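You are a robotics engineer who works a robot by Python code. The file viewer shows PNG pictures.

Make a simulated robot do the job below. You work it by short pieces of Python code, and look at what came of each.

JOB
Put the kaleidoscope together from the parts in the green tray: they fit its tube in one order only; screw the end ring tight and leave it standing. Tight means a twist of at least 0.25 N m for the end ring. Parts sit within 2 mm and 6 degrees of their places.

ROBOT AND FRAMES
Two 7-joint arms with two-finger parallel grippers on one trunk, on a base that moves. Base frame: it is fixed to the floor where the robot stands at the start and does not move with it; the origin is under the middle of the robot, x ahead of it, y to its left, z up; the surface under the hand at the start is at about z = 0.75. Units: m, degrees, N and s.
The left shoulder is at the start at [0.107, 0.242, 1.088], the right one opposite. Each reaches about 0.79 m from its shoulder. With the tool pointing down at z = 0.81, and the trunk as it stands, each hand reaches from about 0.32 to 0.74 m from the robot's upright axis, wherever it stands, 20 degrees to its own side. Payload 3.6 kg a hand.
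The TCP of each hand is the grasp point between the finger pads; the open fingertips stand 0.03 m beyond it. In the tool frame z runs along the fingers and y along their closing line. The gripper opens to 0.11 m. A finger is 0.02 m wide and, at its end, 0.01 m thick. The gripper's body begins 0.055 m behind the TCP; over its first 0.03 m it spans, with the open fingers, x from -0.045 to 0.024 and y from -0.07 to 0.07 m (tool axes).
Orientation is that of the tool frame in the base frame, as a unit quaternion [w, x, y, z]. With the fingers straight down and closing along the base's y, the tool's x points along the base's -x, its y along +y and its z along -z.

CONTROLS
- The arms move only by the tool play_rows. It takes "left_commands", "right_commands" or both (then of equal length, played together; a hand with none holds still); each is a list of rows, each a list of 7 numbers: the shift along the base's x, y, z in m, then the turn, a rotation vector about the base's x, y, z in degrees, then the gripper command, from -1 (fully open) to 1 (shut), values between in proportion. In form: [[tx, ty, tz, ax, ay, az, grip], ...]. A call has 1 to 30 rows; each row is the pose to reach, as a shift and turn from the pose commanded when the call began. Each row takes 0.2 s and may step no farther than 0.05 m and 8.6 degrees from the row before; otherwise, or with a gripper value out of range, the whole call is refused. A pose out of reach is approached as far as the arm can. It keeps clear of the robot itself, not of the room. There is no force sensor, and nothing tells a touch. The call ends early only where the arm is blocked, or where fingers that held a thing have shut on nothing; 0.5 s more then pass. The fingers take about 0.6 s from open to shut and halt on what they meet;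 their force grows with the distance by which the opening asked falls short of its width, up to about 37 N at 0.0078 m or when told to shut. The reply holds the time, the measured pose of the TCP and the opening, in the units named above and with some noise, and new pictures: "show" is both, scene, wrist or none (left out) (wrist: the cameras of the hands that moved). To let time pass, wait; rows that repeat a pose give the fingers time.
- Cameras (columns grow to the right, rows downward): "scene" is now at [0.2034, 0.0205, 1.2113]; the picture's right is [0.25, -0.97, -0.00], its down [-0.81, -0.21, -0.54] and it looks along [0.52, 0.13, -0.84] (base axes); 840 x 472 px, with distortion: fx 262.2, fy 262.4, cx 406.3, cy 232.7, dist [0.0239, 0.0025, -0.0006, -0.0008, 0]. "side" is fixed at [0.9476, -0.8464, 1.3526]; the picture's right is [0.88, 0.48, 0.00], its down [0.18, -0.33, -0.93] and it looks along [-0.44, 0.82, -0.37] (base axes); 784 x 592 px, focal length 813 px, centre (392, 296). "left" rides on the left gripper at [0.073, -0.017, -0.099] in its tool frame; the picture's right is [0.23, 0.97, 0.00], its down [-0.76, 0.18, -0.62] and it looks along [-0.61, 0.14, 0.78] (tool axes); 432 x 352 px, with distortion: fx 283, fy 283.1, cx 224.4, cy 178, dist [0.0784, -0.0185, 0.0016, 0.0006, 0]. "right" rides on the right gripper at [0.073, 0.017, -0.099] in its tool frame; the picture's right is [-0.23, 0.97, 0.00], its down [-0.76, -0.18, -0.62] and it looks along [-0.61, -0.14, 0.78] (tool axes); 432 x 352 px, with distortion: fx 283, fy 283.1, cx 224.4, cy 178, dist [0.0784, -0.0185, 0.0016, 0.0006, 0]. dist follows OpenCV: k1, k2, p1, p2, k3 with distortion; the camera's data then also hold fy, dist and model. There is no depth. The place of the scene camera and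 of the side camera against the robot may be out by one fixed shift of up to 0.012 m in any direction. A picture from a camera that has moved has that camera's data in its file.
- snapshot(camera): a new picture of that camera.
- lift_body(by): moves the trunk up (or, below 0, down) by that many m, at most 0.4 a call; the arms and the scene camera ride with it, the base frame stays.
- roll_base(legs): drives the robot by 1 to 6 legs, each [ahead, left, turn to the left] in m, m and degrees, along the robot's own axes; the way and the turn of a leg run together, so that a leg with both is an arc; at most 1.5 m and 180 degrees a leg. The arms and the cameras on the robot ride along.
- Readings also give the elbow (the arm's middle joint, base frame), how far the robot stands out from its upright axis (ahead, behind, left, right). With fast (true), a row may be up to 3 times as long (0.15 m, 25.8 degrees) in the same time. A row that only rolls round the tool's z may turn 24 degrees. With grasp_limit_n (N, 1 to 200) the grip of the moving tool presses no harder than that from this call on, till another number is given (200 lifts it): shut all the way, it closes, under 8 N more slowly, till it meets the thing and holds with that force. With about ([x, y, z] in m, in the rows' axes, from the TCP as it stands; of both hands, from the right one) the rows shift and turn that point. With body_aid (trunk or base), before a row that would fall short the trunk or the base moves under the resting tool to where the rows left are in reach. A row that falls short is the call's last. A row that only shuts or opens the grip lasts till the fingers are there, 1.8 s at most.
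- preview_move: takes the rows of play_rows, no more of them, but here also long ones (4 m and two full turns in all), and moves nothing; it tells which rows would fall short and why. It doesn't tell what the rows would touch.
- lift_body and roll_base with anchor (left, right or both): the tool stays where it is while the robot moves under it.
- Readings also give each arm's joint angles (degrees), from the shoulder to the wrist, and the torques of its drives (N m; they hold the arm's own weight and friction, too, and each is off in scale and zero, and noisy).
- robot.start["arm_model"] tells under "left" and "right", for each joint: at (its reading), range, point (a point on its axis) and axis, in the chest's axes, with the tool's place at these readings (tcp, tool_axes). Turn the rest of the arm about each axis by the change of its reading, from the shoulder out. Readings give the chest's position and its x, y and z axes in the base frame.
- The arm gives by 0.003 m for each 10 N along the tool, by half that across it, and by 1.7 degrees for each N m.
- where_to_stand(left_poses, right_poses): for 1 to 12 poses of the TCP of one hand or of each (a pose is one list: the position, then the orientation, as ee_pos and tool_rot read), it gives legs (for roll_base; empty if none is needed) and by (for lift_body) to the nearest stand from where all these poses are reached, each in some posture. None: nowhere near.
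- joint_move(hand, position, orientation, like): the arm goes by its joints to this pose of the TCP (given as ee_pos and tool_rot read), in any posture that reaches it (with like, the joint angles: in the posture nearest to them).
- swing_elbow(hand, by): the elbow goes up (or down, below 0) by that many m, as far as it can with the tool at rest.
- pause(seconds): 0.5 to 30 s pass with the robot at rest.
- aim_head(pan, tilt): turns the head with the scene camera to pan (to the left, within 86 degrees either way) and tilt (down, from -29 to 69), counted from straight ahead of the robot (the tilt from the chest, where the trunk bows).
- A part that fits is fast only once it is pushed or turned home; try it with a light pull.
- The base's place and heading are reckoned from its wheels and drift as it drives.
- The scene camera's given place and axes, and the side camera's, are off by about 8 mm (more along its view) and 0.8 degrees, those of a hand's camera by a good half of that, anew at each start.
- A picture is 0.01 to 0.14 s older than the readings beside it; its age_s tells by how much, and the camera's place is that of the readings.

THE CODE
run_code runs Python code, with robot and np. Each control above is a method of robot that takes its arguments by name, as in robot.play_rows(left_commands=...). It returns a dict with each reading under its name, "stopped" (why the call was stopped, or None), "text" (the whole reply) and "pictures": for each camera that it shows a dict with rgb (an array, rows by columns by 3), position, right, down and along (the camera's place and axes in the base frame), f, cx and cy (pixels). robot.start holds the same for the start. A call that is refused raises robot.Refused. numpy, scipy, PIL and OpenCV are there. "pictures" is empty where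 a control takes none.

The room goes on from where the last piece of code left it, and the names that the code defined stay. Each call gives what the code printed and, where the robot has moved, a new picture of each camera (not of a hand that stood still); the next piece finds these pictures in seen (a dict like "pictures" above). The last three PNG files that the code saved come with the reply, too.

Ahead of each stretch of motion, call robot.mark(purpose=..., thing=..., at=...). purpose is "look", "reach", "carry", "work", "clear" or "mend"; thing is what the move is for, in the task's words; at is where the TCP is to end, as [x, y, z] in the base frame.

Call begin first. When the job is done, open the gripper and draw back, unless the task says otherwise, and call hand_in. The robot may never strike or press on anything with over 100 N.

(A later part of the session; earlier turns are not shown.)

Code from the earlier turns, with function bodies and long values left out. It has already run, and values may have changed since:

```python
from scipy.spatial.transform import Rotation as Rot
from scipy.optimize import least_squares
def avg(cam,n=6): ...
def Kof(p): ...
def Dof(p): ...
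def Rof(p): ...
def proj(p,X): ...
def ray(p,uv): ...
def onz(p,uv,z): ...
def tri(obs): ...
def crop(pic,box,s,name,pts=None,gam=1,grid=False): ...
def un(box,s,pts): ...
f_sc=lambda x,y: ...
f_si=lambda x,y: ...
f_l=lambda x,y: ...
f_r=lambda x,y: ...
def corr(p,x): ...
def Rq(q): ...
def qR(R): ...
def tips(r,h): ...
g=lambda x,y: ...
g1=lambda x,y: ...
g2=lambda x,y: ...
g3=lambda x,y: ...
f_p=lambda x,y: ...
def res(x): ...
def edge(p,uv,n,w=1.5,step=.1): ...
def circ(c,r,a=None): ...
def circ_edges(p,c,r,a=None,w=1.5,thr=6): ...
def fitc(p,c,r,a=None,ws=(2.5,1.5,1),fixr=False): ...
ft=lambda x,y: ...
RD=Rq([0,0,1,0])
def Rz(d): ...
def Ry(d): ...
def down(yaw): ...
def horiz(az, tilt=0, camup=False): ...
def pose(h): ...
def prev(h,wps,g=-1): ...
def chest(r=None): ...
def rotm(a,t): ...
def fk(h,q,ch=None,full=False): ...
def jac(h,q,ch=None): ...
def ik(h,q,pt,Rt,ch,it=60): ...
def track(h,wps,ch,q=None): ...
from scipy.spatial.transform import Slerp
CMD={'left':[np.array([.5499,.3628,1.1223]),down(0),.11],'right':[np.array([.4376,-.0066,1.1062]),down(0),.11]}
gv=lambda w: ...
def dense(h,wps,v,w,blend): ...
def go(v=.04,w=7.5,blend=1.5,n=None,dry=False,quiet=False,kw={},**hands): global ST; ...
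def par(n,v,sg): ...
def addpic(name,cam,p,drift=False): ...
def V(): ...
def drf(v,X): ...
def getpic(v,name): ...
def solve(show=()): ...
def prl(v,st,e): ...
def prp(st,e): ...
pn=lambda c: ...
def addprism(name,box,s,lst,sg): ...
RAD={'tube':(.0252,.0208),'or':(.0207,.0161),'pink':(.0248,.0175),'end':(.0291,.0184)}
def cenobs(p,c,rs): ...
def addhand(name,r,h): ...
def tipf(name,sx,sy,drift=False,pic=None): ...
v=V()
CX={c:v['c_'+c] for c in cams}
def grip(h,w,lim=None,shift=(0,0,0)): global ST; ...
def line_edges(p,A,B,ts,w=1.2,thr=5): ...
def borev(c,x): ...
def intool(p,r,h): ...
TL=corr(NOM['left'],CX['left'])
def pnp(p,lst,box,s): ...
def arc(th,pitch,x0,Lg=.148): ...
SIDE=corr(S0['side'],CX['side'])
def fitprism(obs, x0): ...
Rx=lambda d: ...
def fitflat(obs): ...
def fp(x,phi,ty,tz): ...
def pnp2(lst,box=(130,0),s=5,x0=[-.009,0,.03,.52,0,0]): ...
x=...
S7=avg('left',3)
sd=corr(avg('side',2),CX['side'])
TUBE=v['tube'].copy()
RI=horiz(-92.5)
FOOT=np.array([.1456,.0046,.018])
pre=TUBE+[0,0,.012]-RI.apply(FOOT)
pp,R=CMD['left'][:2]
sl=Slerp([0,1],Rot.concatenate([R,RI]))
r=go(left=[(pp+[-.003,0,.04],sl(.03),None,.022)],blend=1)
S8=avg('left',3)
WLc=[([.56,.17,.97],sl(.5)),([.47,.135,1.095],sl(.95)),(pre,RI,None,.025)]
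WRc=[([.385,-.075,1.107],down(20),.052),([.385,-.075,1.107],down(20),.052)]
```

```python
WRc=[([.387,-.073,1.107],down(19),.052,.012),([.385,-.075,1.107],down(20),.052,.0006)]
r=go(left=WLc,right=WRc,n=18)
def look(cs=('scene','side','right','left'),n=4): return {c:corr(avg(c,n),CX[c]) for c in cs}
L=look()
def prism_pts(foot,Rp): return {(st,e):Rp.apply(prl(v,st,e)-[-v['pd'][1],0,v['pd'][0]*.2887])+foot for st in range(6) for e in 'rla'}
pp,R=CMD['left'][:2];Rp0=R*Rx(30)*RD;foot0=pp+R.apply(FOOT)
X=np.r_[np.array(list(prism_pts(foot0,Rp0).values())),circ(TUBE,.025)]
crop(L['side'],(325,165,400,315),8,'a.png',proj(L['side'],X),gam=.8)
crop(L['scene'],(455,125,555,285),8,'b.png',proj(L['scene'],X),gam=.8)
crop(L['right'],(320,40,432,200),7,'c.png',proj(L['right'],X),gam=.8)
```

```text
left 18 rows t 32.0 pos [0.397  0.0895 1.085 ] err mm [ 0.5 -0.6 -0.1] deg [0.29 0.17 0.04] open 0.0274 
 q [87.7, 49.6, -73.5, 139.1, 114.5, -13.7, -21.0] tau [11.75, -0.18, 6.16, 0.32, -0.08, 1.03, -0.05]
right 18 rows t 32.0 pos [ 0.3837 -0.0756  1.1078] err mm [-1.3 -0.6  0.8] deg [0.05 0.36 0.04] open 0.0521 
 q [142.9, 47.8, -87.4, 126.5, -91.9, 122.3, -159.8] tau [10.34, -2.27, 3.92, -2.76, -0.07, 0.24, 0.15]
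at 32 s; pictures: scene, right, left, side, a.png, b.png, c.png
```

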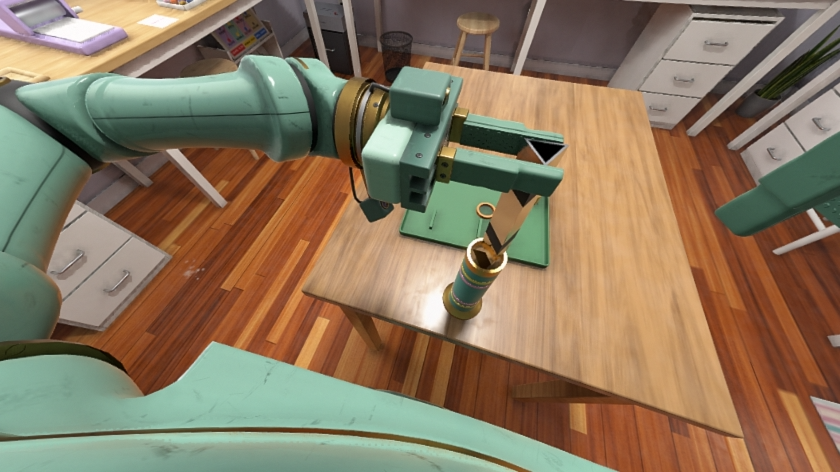

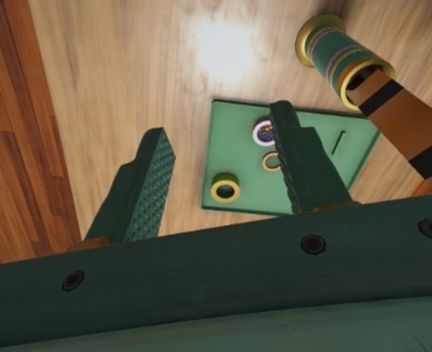

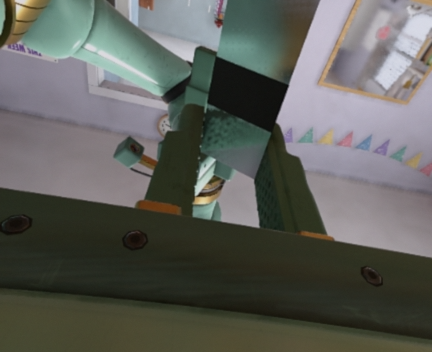

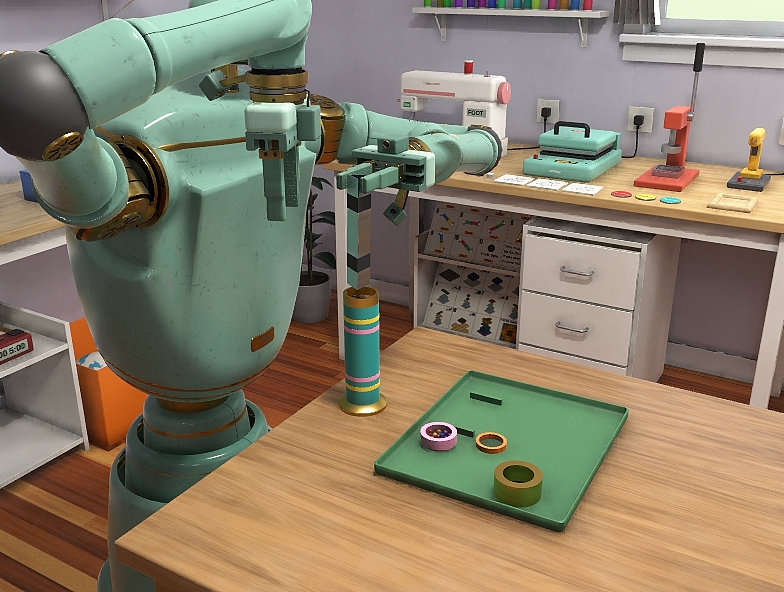

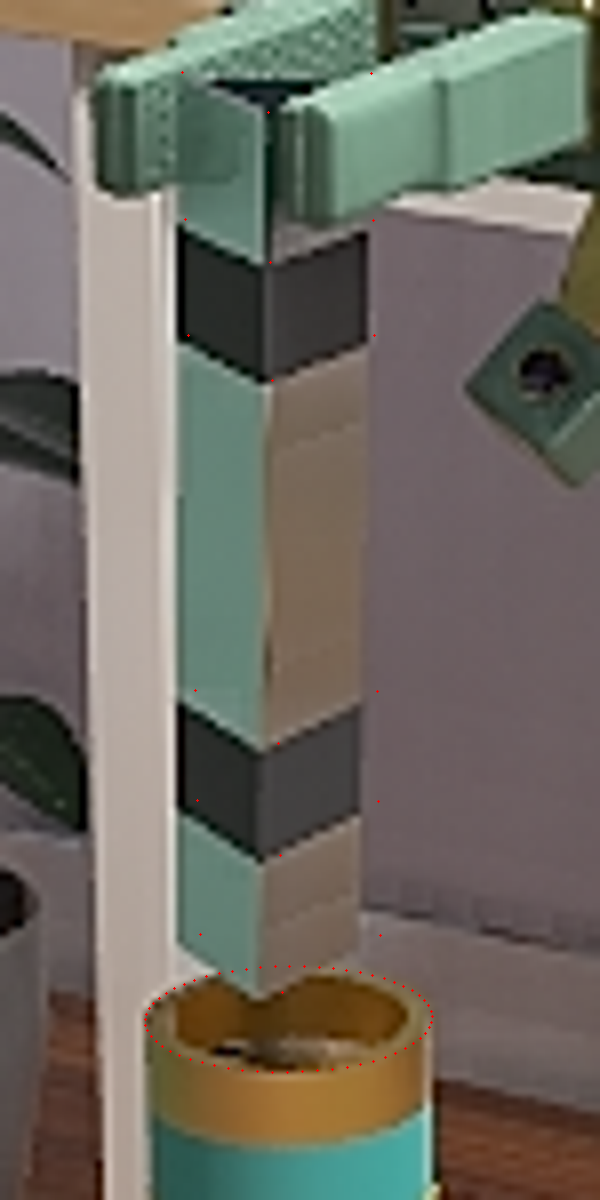

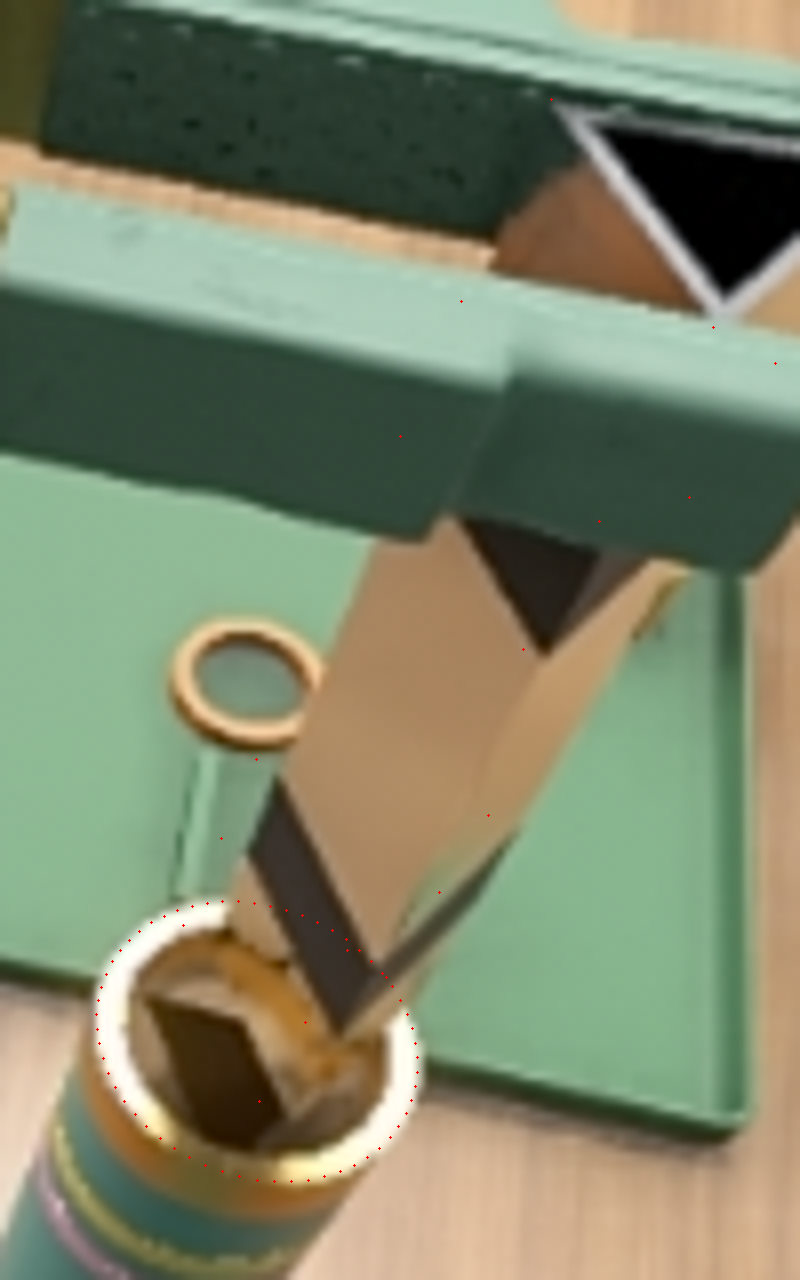

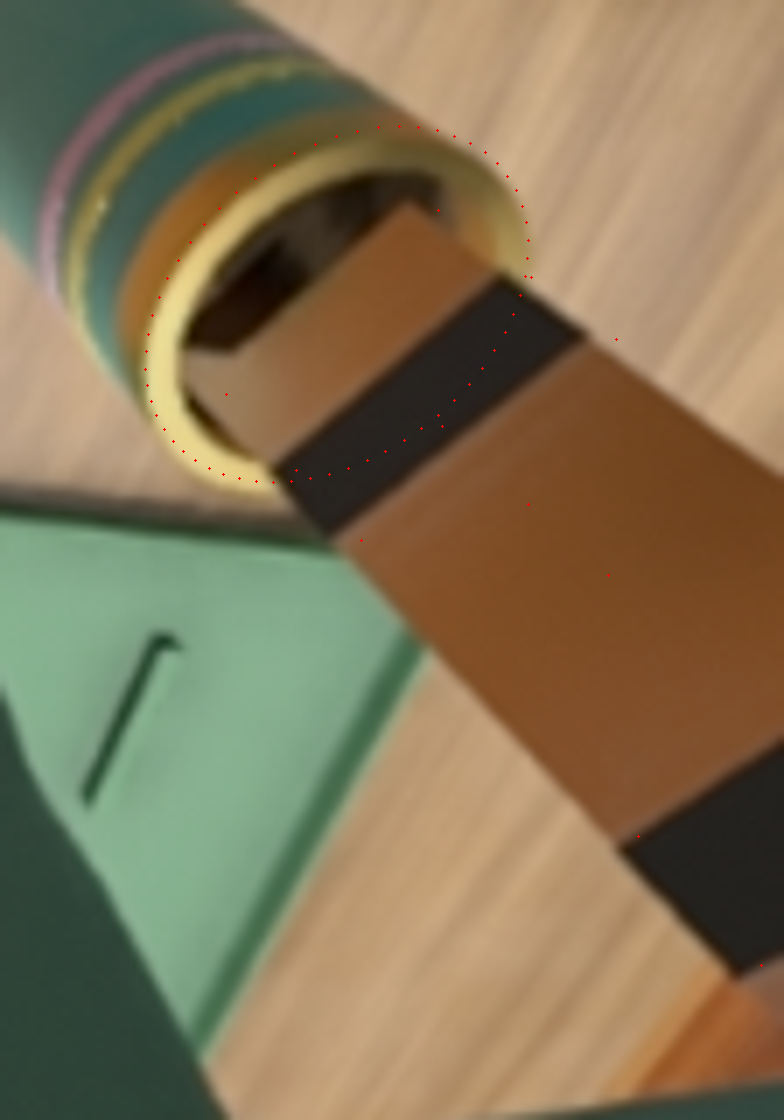

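```python
def fitrim(p,c,a=None,rs=RAD['tube'],ws=(2,1.2,1,.8),dz=(0,0)):
    x=np.array([c[0],c[1],0.]);sg=(1,-1)
    for w in ws:
        E=[circ_edges(p,[x[0],x[1],c[2]+dz[i]],rs[i],a,w) for i in range(len(rs))]
        s_=least_squares(lambda x:np.r_[np.concatenate([((proj(p,circ([x[0],x[1],c[2]+dz[i]],rs[i]+sg[i]*x[2],E[i][0]))-E[i][1])*E[i][2]).sum(1) for i in range(len(rs))]),x[2]/.0005],x,loss='cauchy',f_scale=.25,x_scale=.001);x=s_.x
    return x,len(s_.fun),round(float(np.median(np.abs(s_.fun))),2)
def reg(p,a):
    x,n,e=fitrim(p,TUBE,a);print('rim',x,n,e);q=dict(p);q['position']=p['position']+np.r_[TUBE[:2]-x[:2],0];return q
G={'side':reg(SIDE,None),'scene':reg(L['scene'],np.arange(30,280,4)),'right':reg(L['right'],np.arange(130,350,4))}
G['side']['rgb']=L['side']['rgb']
x=fitprism([(G['side'],[(0,'r',178,945),(0,'l',259,1001),(0,'a',359,952),(1,'r',177,811),(1,'l',261,864),(1,'a',360,815),(2,'r',177,697),(2,'l',262,750),(2,'a',362,701),(3,'r',177,339),(3,'l',265,385),(3,'a',367,343),(4,'r',177,222),(4,'l',266,266),(4,'a',369,225)],(325,165),8),
(G['scene'],[(5,'a',548,98),(5,'r',724,330),(3,'r',546,660),(2,'r',380,970),(1,'r',340,1042),(2,'a',280,773),(1,'a',245,853),(2,'l',520,828)],(455,125),8),
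(G['right'],[(0,'r',409,197),(1,'r',503,272),(2,'r',590,338),(1,'l',270,470),(2,'l',334,542),(3,'l',617,846),(4,'l',741,980)],(320,40),7)],np.r_[foot0,Rp0.as_rotvec()])
def edgeprism(x,segs):
    for w in (1.2,1,.8):
        Pp=prism_pts(x[:3],Rot.from_rotvec(x[3:]));E=[line_edges(p,Pp[a],Pp[b],np.linspace(t0,t1,10),w) for p,a,b,t0,t1 in segs]
        def f(x):
            Pp=prism_pts(x[:3],Rot.from_rotvec(x[3:]))
            return np.concatenate([((proj(sg[0],Pp[sg[1]]+e[0][:,None]*(Pp[sg[2]]-Pp[sg[1]]))-e[1])*e[2]).sum(1) for sg,e in zip(segs,E) if len(e[0])])
        s_=least_squares(f,x,loss='soft_l1',f_scale=.3,x_scale=.001);x=s_.x
    Rp=Rot.from_rotvec(x[3:]);d=(Rp*(RI*Rx(30)*RD).inv()).as_rotvec(degrees=True)
    print('foot-tube mm',((x[:3]-TUBE)*1e3).round(2),'rot err',d.round(2),'res',np.median(np.abs(s_.fun)).round(2));return x
def segs(G,sts=(1,2,3,4),cams_=('side','scene','right')):
    S=[]
    if 'side' in cams_:
        S+=[(G['side'],(st,a),(st,b),.1,.9) for st in sts for a,b in('rl','la')]+[(G['side'],(st,e),(st+1,e),.1,.9) for st in sts[::2] for e in 'ra']
    if 'scene' in cams_:
        S+=[(G['scene'],(st,'a'),(st,'r'),.1,.9) for st in (1,2)]+[(G['scene'],(1,'a'),(2,'a'),.2,.8),(G['scene'],(2,'a'),(3,'a'),.1,.7),(G['scene'],(2,'l'),(3,'l'),.1,.6)]+[(G['scene'],(5,a),(5,b),.1,.9) for a,b in('ar','al','rl')]
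    if 'right' in cams_:
        S+=[(G['right'],(st,'r'),(st,'l'),.1,.9) for st in (1,2,3)]+[(G['right'],(st,e),(st+1,e),.15,.85) for st in (1,2) for e in 'rl']
    return S
for cs in (('side','scene'),('side','right'),('scene','right'),('side','scene','right')): xe=edgeprism(x,segs(G,cams_=cs))
```

```text
rim [ 0.4002  0.0717 -0.0001] 100 0.12
rim [0.4001 0.0719 0.    ] 123 0.12
rim [ 0.4016  0.0726 -0.    ] 101 0.11
foot [0.3984 0.067  0.9391] top [0.4009 0.0712 1.0926] edge [0.3937 0.0593 0.9394] rot [-93.7048 -52.1278 -90.8239] res 1.21343913504478
foot-tube mm [-1.72 -4.74 11.31] rot err [-1.43  0.77  0.4 ] res 0.18
foot-tube mm [-2.01 -4.6  11.37] rot err [-1.24  0.97  0.75] res 0.15
foot-tube mm [-2.12 -4.77 11.51] rot err [-1.46  1.02  0.67] res 0.21
foot-tube mm [-1.95 -4.72 11.35] rot err [-1.42  0.92  0.52] res 0.18
at 32 s; pictures: none, as the robot has not moved
```

```python
def correct(xe,dz):
    pp,R=CMD['left'][:2];dR=(RI*Rx(30)*RD)*Rot.from_rotvec(xe[3:]).inv()
    return (TUBE+[0,0,dz]+dR.apply(pp-xe[:3]),dR*R)
r=go(left=[correct(xe,.005)+(None,.006),correct(xe,-.006)+(None,.007)],blend=1)
L=look(('scene','side','right'))
G={'side':dict(G['side'],rgb=L['side']['rgb']),'scene':reg(L['scene'],np.arange(40,270,4)),'right':reg(L['right'],np.arange(150,330,4))}
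x=np.r_[TUBE+[0,0,-.006],(RI*Rx(30)*RD).as_rotvec()]
for cs in (('side','scene'),('side','right'),('scene','right'),('side','scene','right')): xe=edgeprism(edgeprism(x,segs(G,cams_=cs)),segs(G,cams_=cs))
X=np.r_[np.array(list(prism_pts(xe[:3],Rot.from_rotvec(xe[3:])).values())),circ(TUBE,.025)]
crop(G['side'],(325,175,400,315),8,'a.png',proj(G['side'],X),gam=.8)
crop(G['scene'],(455,140,555,285),8,'b.png',proj(G['scene'],X),gam=.8)
crop(G['right'],(320,40,432,200),7,'c.png',proj(G['right'],X),gam=.8)
```

```text
left 4 rows t 33.3 pos [0.3949 0.09   1.0666] err mm [-1.4 -1.2 -1.6] deg [-0.01  0.03 -0.02] open 0.0274 
 q [84.2, 49.5, -72.8, 138.8, 114.8, -15.8, -24.2] tau [12.33, -0.74, 5.65, 0.83, -0.15, 1.14, 0.05]
rim [0.4    0.0718 0.    ] 114 0.12
rim [0.4015 0.0704 0.    ] 85 0.1
foot-tube mm [ 0.13 -0.92 -5.59] rot err [-0.33 -0.28 -0.38] res 0.11
foot-tube mm [ 0.13 -0.93 -5.58] rot err [-0.33 -0.27 -0.34] res 0.11
foot-tube mm [-0.31 -1.02 -5.59] rot err [-0.35 -0.03 -0.1 ] res 0.11
foot-tube mm [-0.31 -1.03 -5.59] rot err [-0.35 -0.02 -0.1 ] res 0.11
foot-tube mm [-0.27 -1.06 -5.55] rot err [-0.38 -0.08 -0.11] res 0.17
foot-tube mm [-0.28 -1.05 -5.55] rot err [-0.38 -0.07 -0.1 ] res 0.17
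foot-tube mm [-0.19 -1.02 -5.6 ] rot err [-0.37 -0.11 -0.19] res 0.17
foot-tube mm [-0.19 -1.02 -5.6 ] rot err [-0.37 -0.11 -0.2 ] res 0.17
at 33 s; pictures: scene, left, side, a.png, b.png, c.png
```

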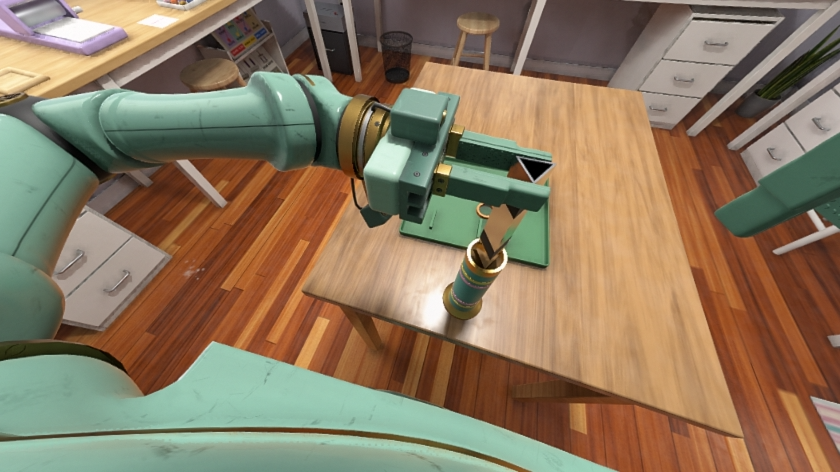

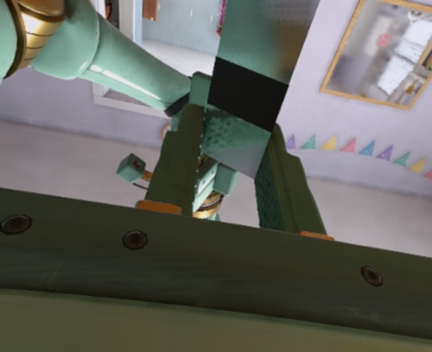

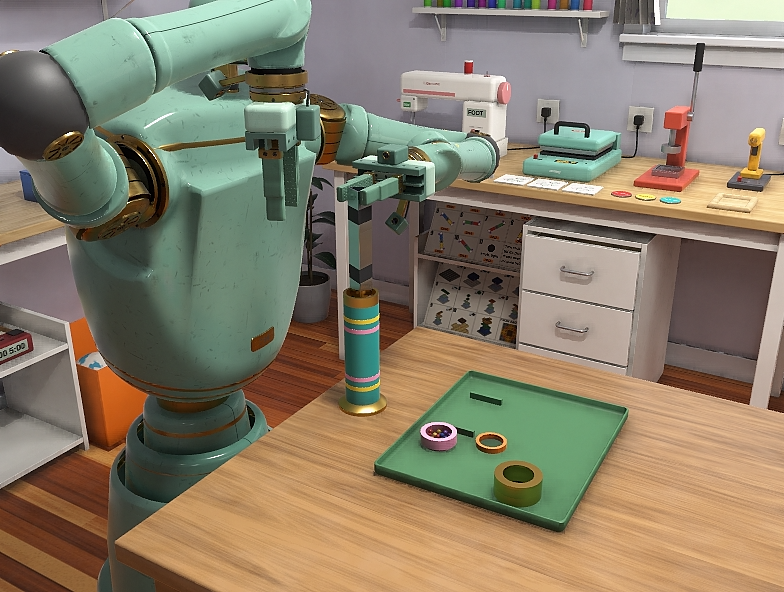

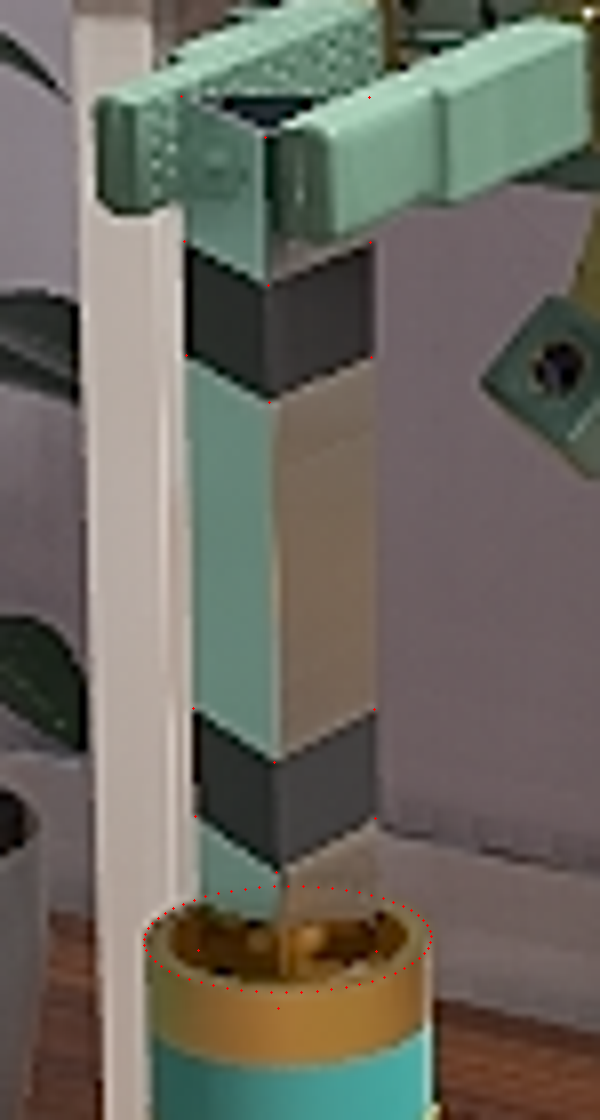

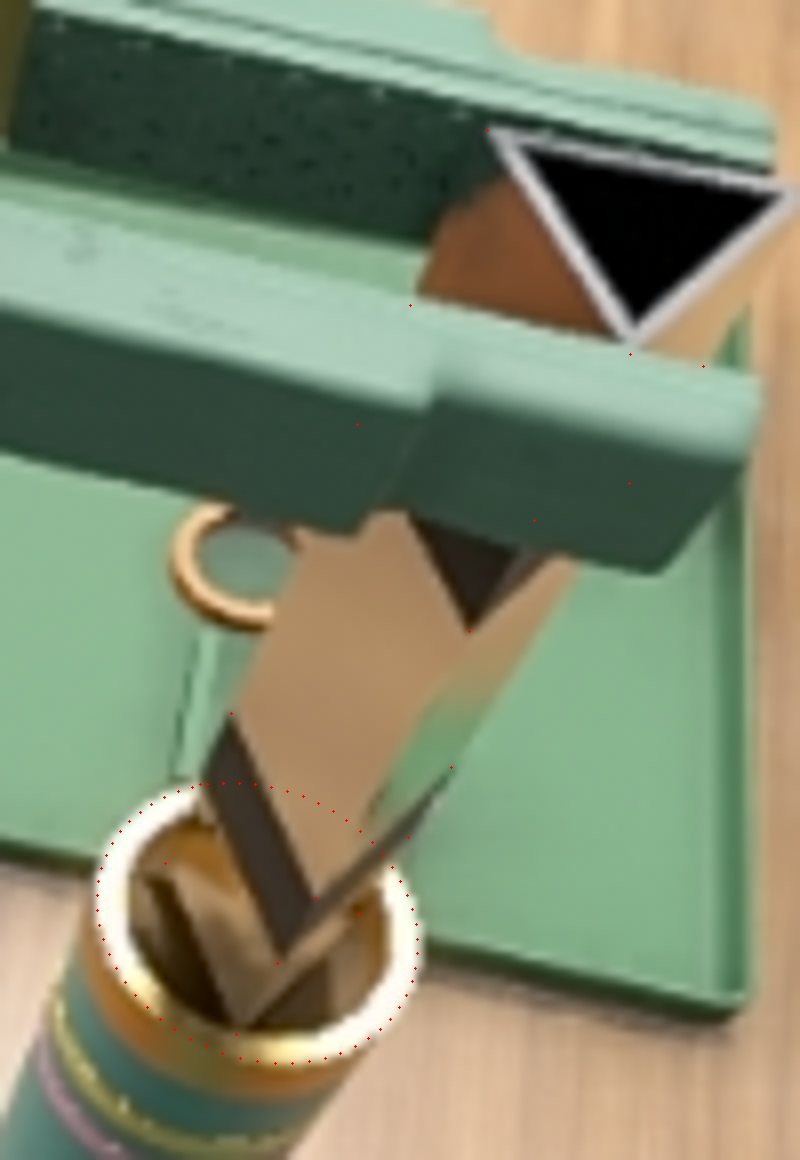

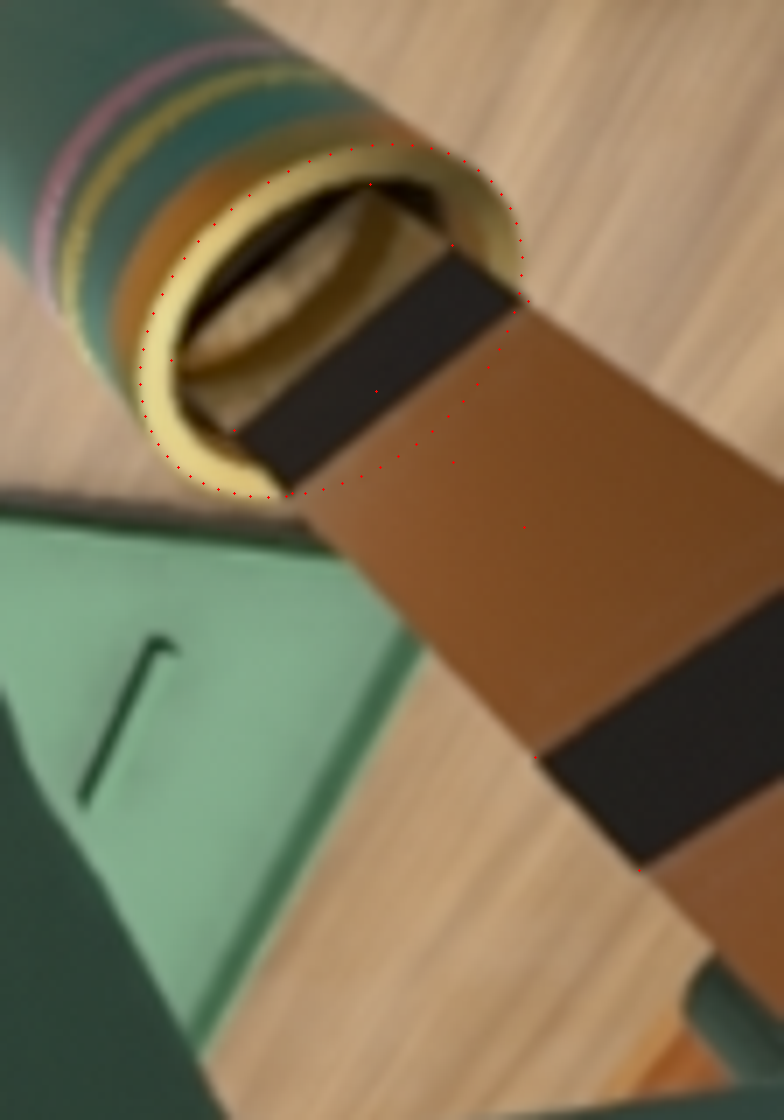

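```python
r=go(left=[correct(xe,-.007)+(None,.002),correct(xe,-.016)+(None,.004)],blend=.6)
def meas(dz,sts=(1,2,3,4)):
    global G,L
    L=look(('scene','side','right','left'))
    G={'side':dict(G['side'],rgb=L['side']['rgb']),'scene':reg(L['scene'],np.arange(40,270,4)),'right':reg(L['right'],np.arange(150,330,4))}
    x=np.r_[TUBE+[0,0,dz],(RI*Rx(30)*RD).as_rotvec()]
    xe=edgeprism(edgeprism(x,segs(G,sts)),segs(G,sts))
    X=np.r_[np.array(list(prism_pts(xe[:3],Rot.from_rotvec(xe[3:])).values())),circ(TUBE,.025)]
    crop(G['scene'],(455,190,535,285),10,'b.png',proj(G['scene'],X),gam=.8)
    crop(G['right'],(320,40,432,200),6,'c.png',proj(G['right'],X),gam=.8);return xe
xe=meas(-.016)
```

```text
left 4 rows t 34.4 pos [0.3964 0.0909 1.0569] err mm [-0.2 -0.3 -1. ] deg [ 0.09  0.14 -0.22] open 0.0274 
 q [82.3, 49.5, -72.7, 138.5, 115.0, -16.6, -25.7] tau [11.98, -0.87, 5.75, 1.06, -0.14, 1.11, 0.0]
rim [0.4001 0.0719 0.    ] 113 0.13
rim [ 0.4017  0.0704 -0.    ] 85 0.14
foot-tube mm [  0.09   0.08 -16.55] rot err [ 0.07  0.07 -0.31] res 0.11
foot-tube mm [  0.1    0.08 -16.55] rot err [ 0.07  0.07 -0.26] res 0.11
at 34 s; pictures: scene, left, side, b.png, c.png
```

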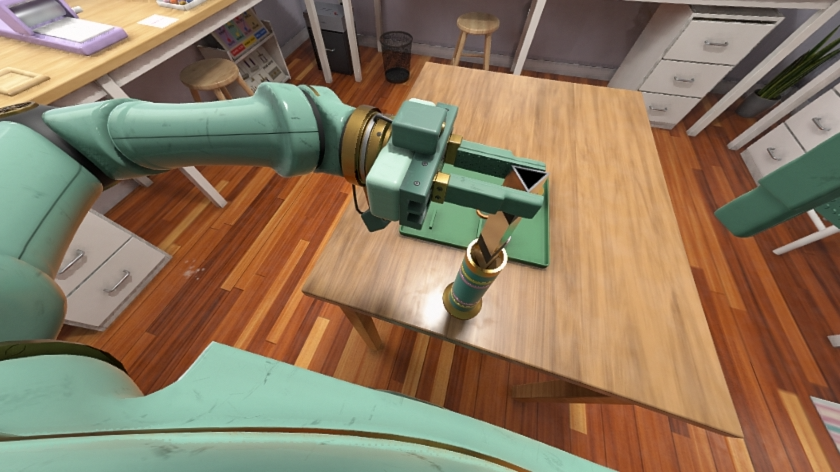

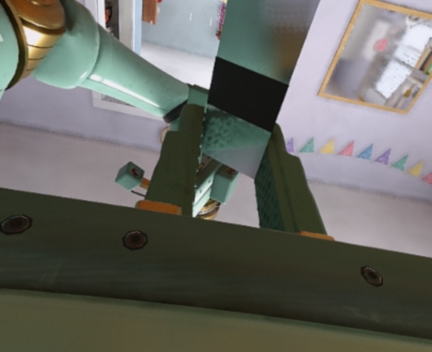

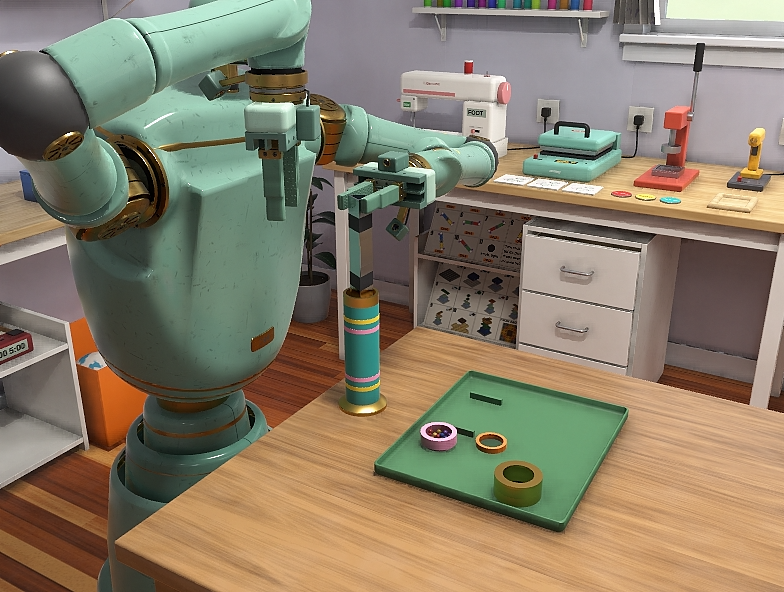

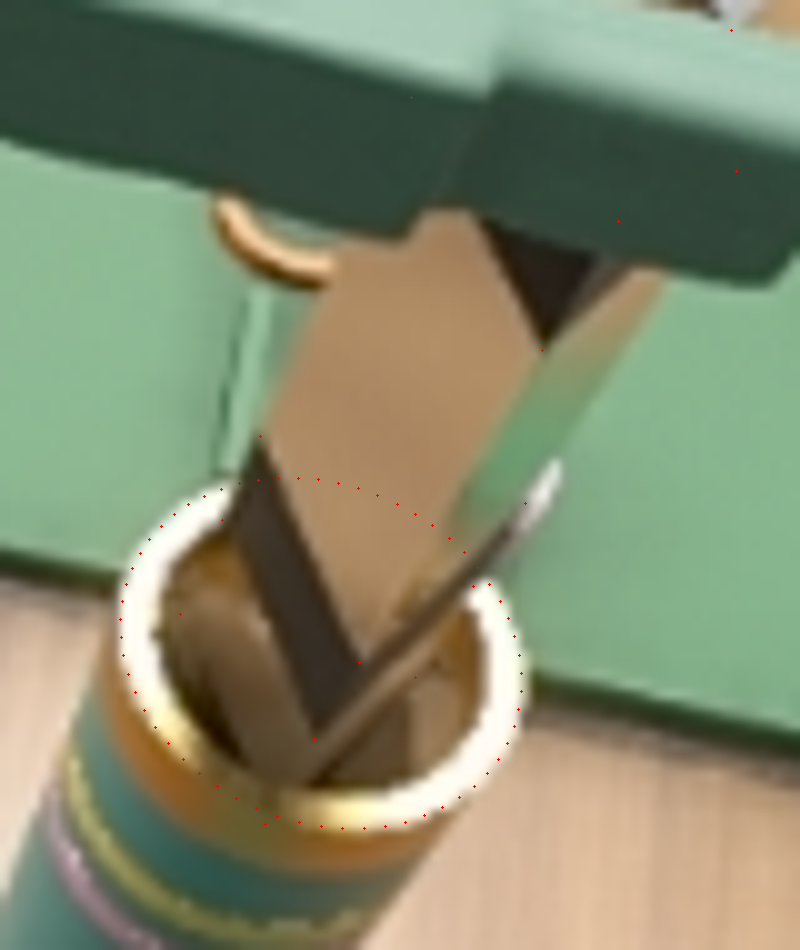

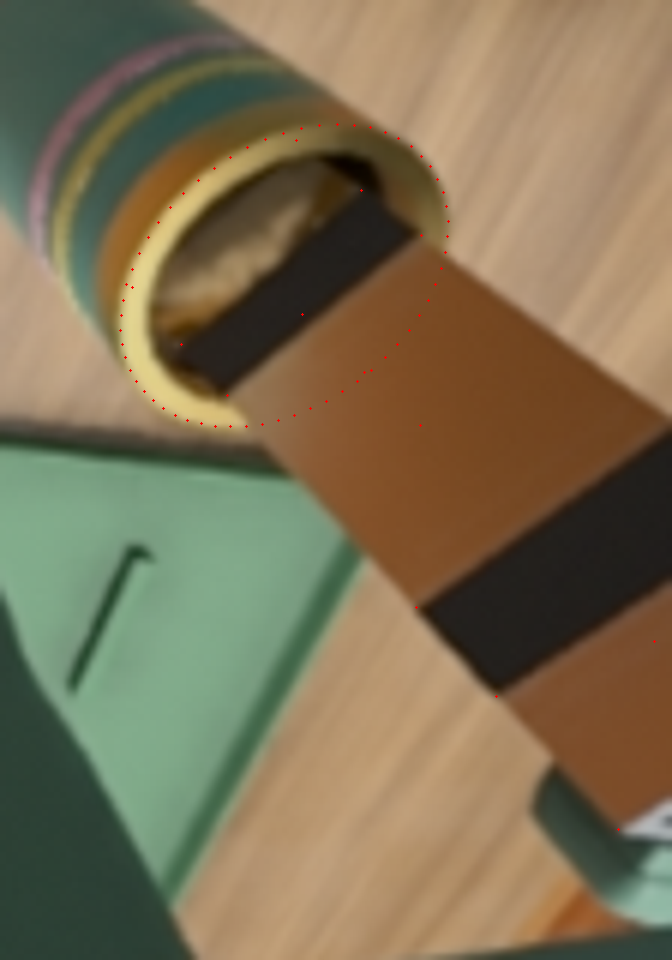

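```python
pp,R=CMD['left'][:2]
r=go(left=[(pp+[0,0,-.1165],R,None,.012)],blend=2)
L=look()
print(fitrim(L['scene'],TUBE,np.arange(120,270,4)))
crop(L['side'],(325,255,425,425),6,'a.png',proj(SIDE,circ(TUBE,.025)),gam=.8)
crop(L['scene'],(435,205,535,325),8,'b.png',proj(L['scene'],circ(TUBE,.025)),gam=.8)
crop(L['left'],(130,0,350,230),4,'c.png',gam=.6)
```

```text
left 12 rows t 37.2 pos [0.3968 0.0916 0.9407] err mm [ 0.2  0.4 -0.7] deg [-0.08  0.08 -0.16] open 0.0274 
 q [54.9, 46.7, -67.2, 131.0, 122.8, -24.2, -54.5] tau [10.15, 1.2, 4.89, 4.41, 0.09, 0.82, 0.03]
(array([0.4005, 0.0712, 0.    ]), 37, 0.12)
at 37 s; pictures: scene, left, side, a.png, b.png, c.png
```

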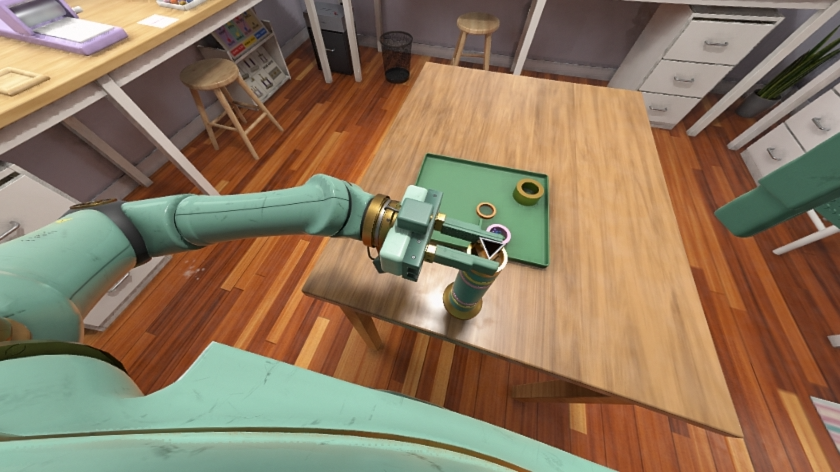

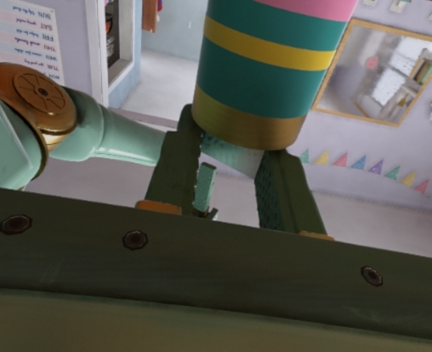

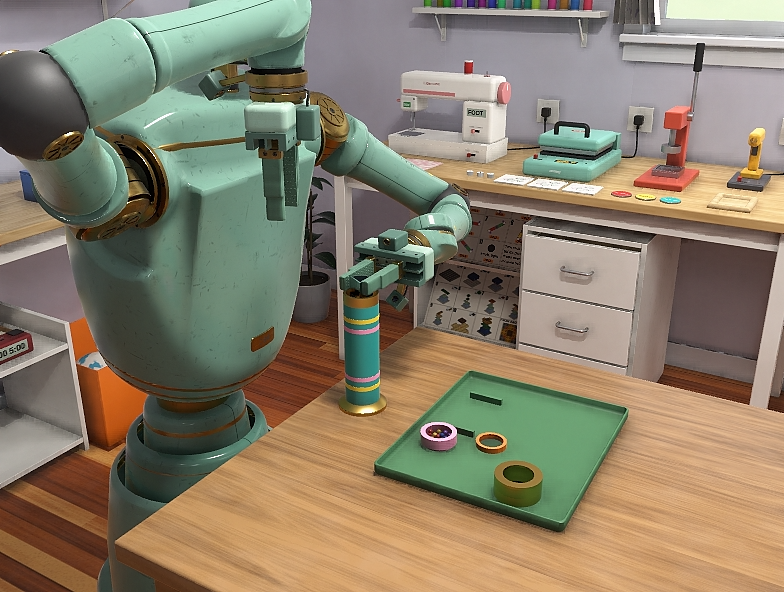

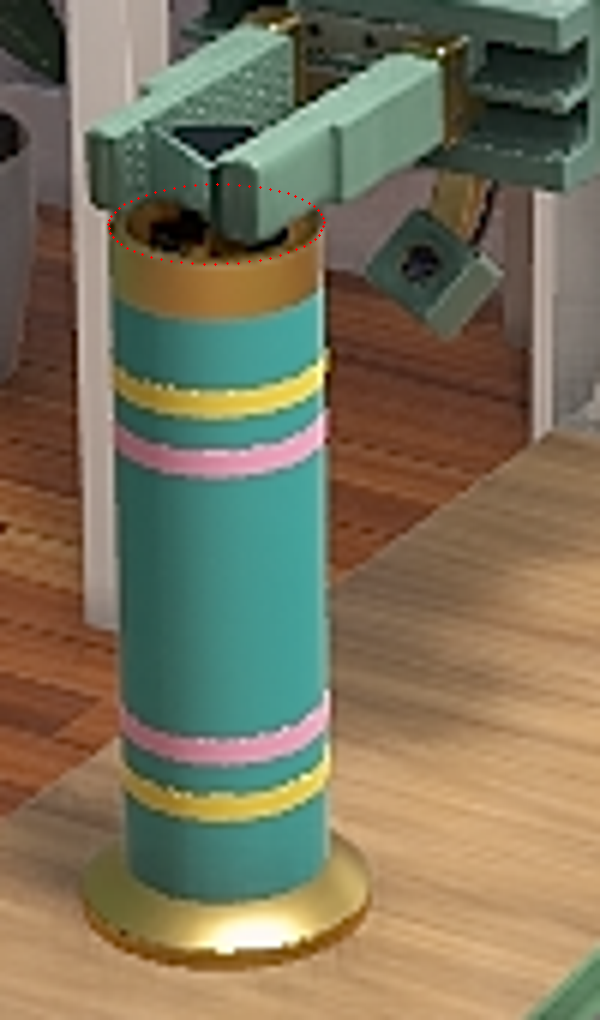

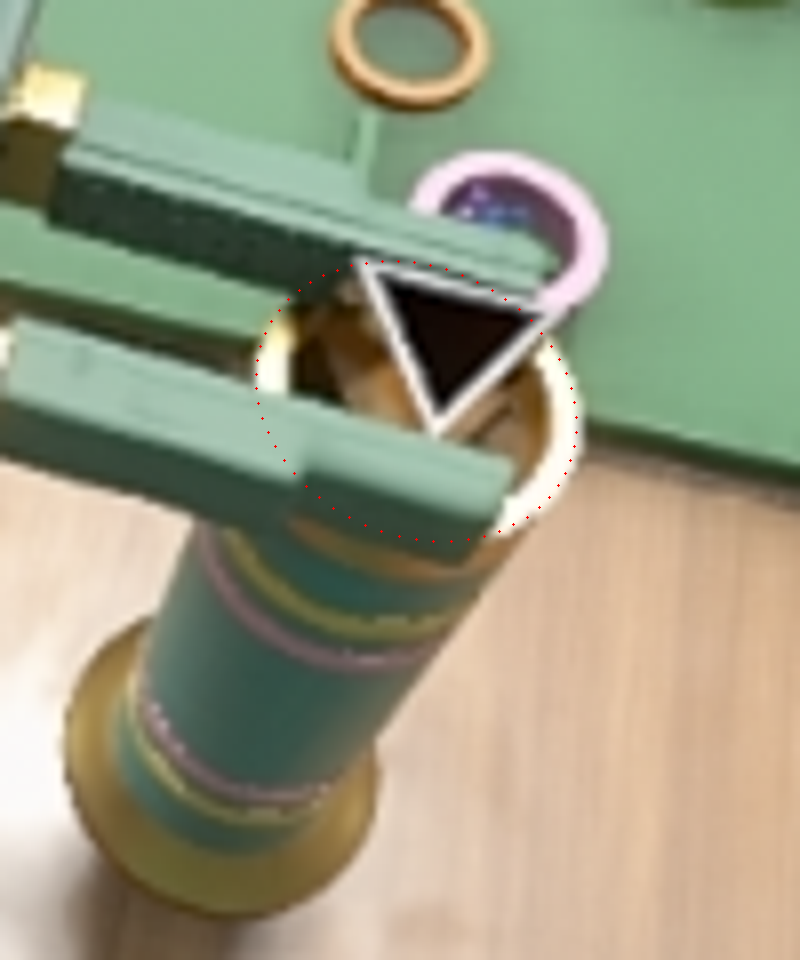

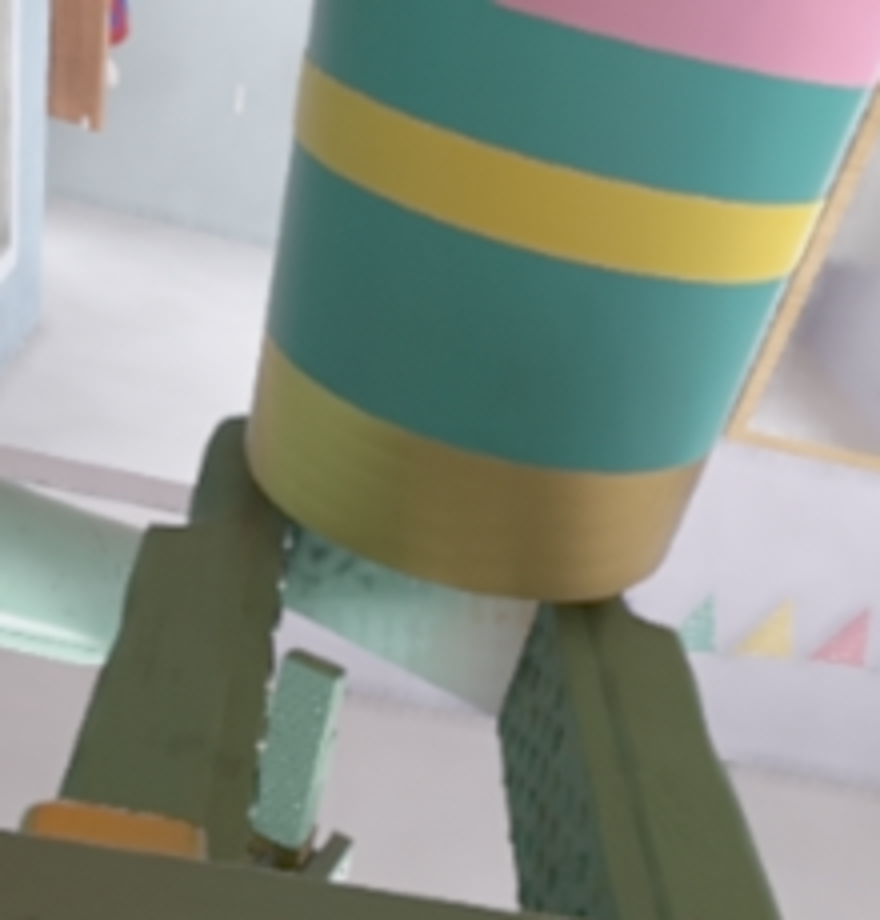

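```python
robot.mark(purpose='clear',thing='mirror prism',at=[float(a) for a in CMD['left'][0]])
r=grip('left',.075)
L=look()
print(fitrim(L['scene'],TUBE))
crop(L['scene'],(460,230,515,285),16,'b.png',gam=.8)
crop(L['right'],(330,50,410,120),12,'c.png',gam=.8)
for k in('or','pink','end'):
    for c,p in(('side',dict(SIDE,rgb=L['side']['rgb'])),('scene',L['scene'])): print(k,c,fitrim(p,v[k],rs=RAD[k]))
```

```text
left t 37.9 [0.3967, 0.0915, 0.9409] open 0.0748 [54.9, 46.7, -67.2, 131.1, 122.8, -24.1, -54.4] [10.5, 1.21, 5.15, 4.0, 0.1, 0.71, -0.01] None
(array([0.4001, 0.0716, 0.0001]), 117, 0.12)
or side (array([ 0.6113,  0.0515, -0.    ]), 121, 0.09)
or scene (array([0.6114, 0.0518, 0.    ]), 105, 0.1)
pink side (array([ 0.5467,  0.0237, -0.0001]), 121, 0.14)
pink scene (array([ 0.5465,  0.0238, -0.    ]), 95, 0.09)
end side (array([ 0.6795, -0.0327, -0.0003]), 120, 0.08)
end scene (array([ 0.6796, -0.0327,  0.    ]), 121, 0.1)
at 38 s; pictures: scene, left, side, b.png, c.png
```

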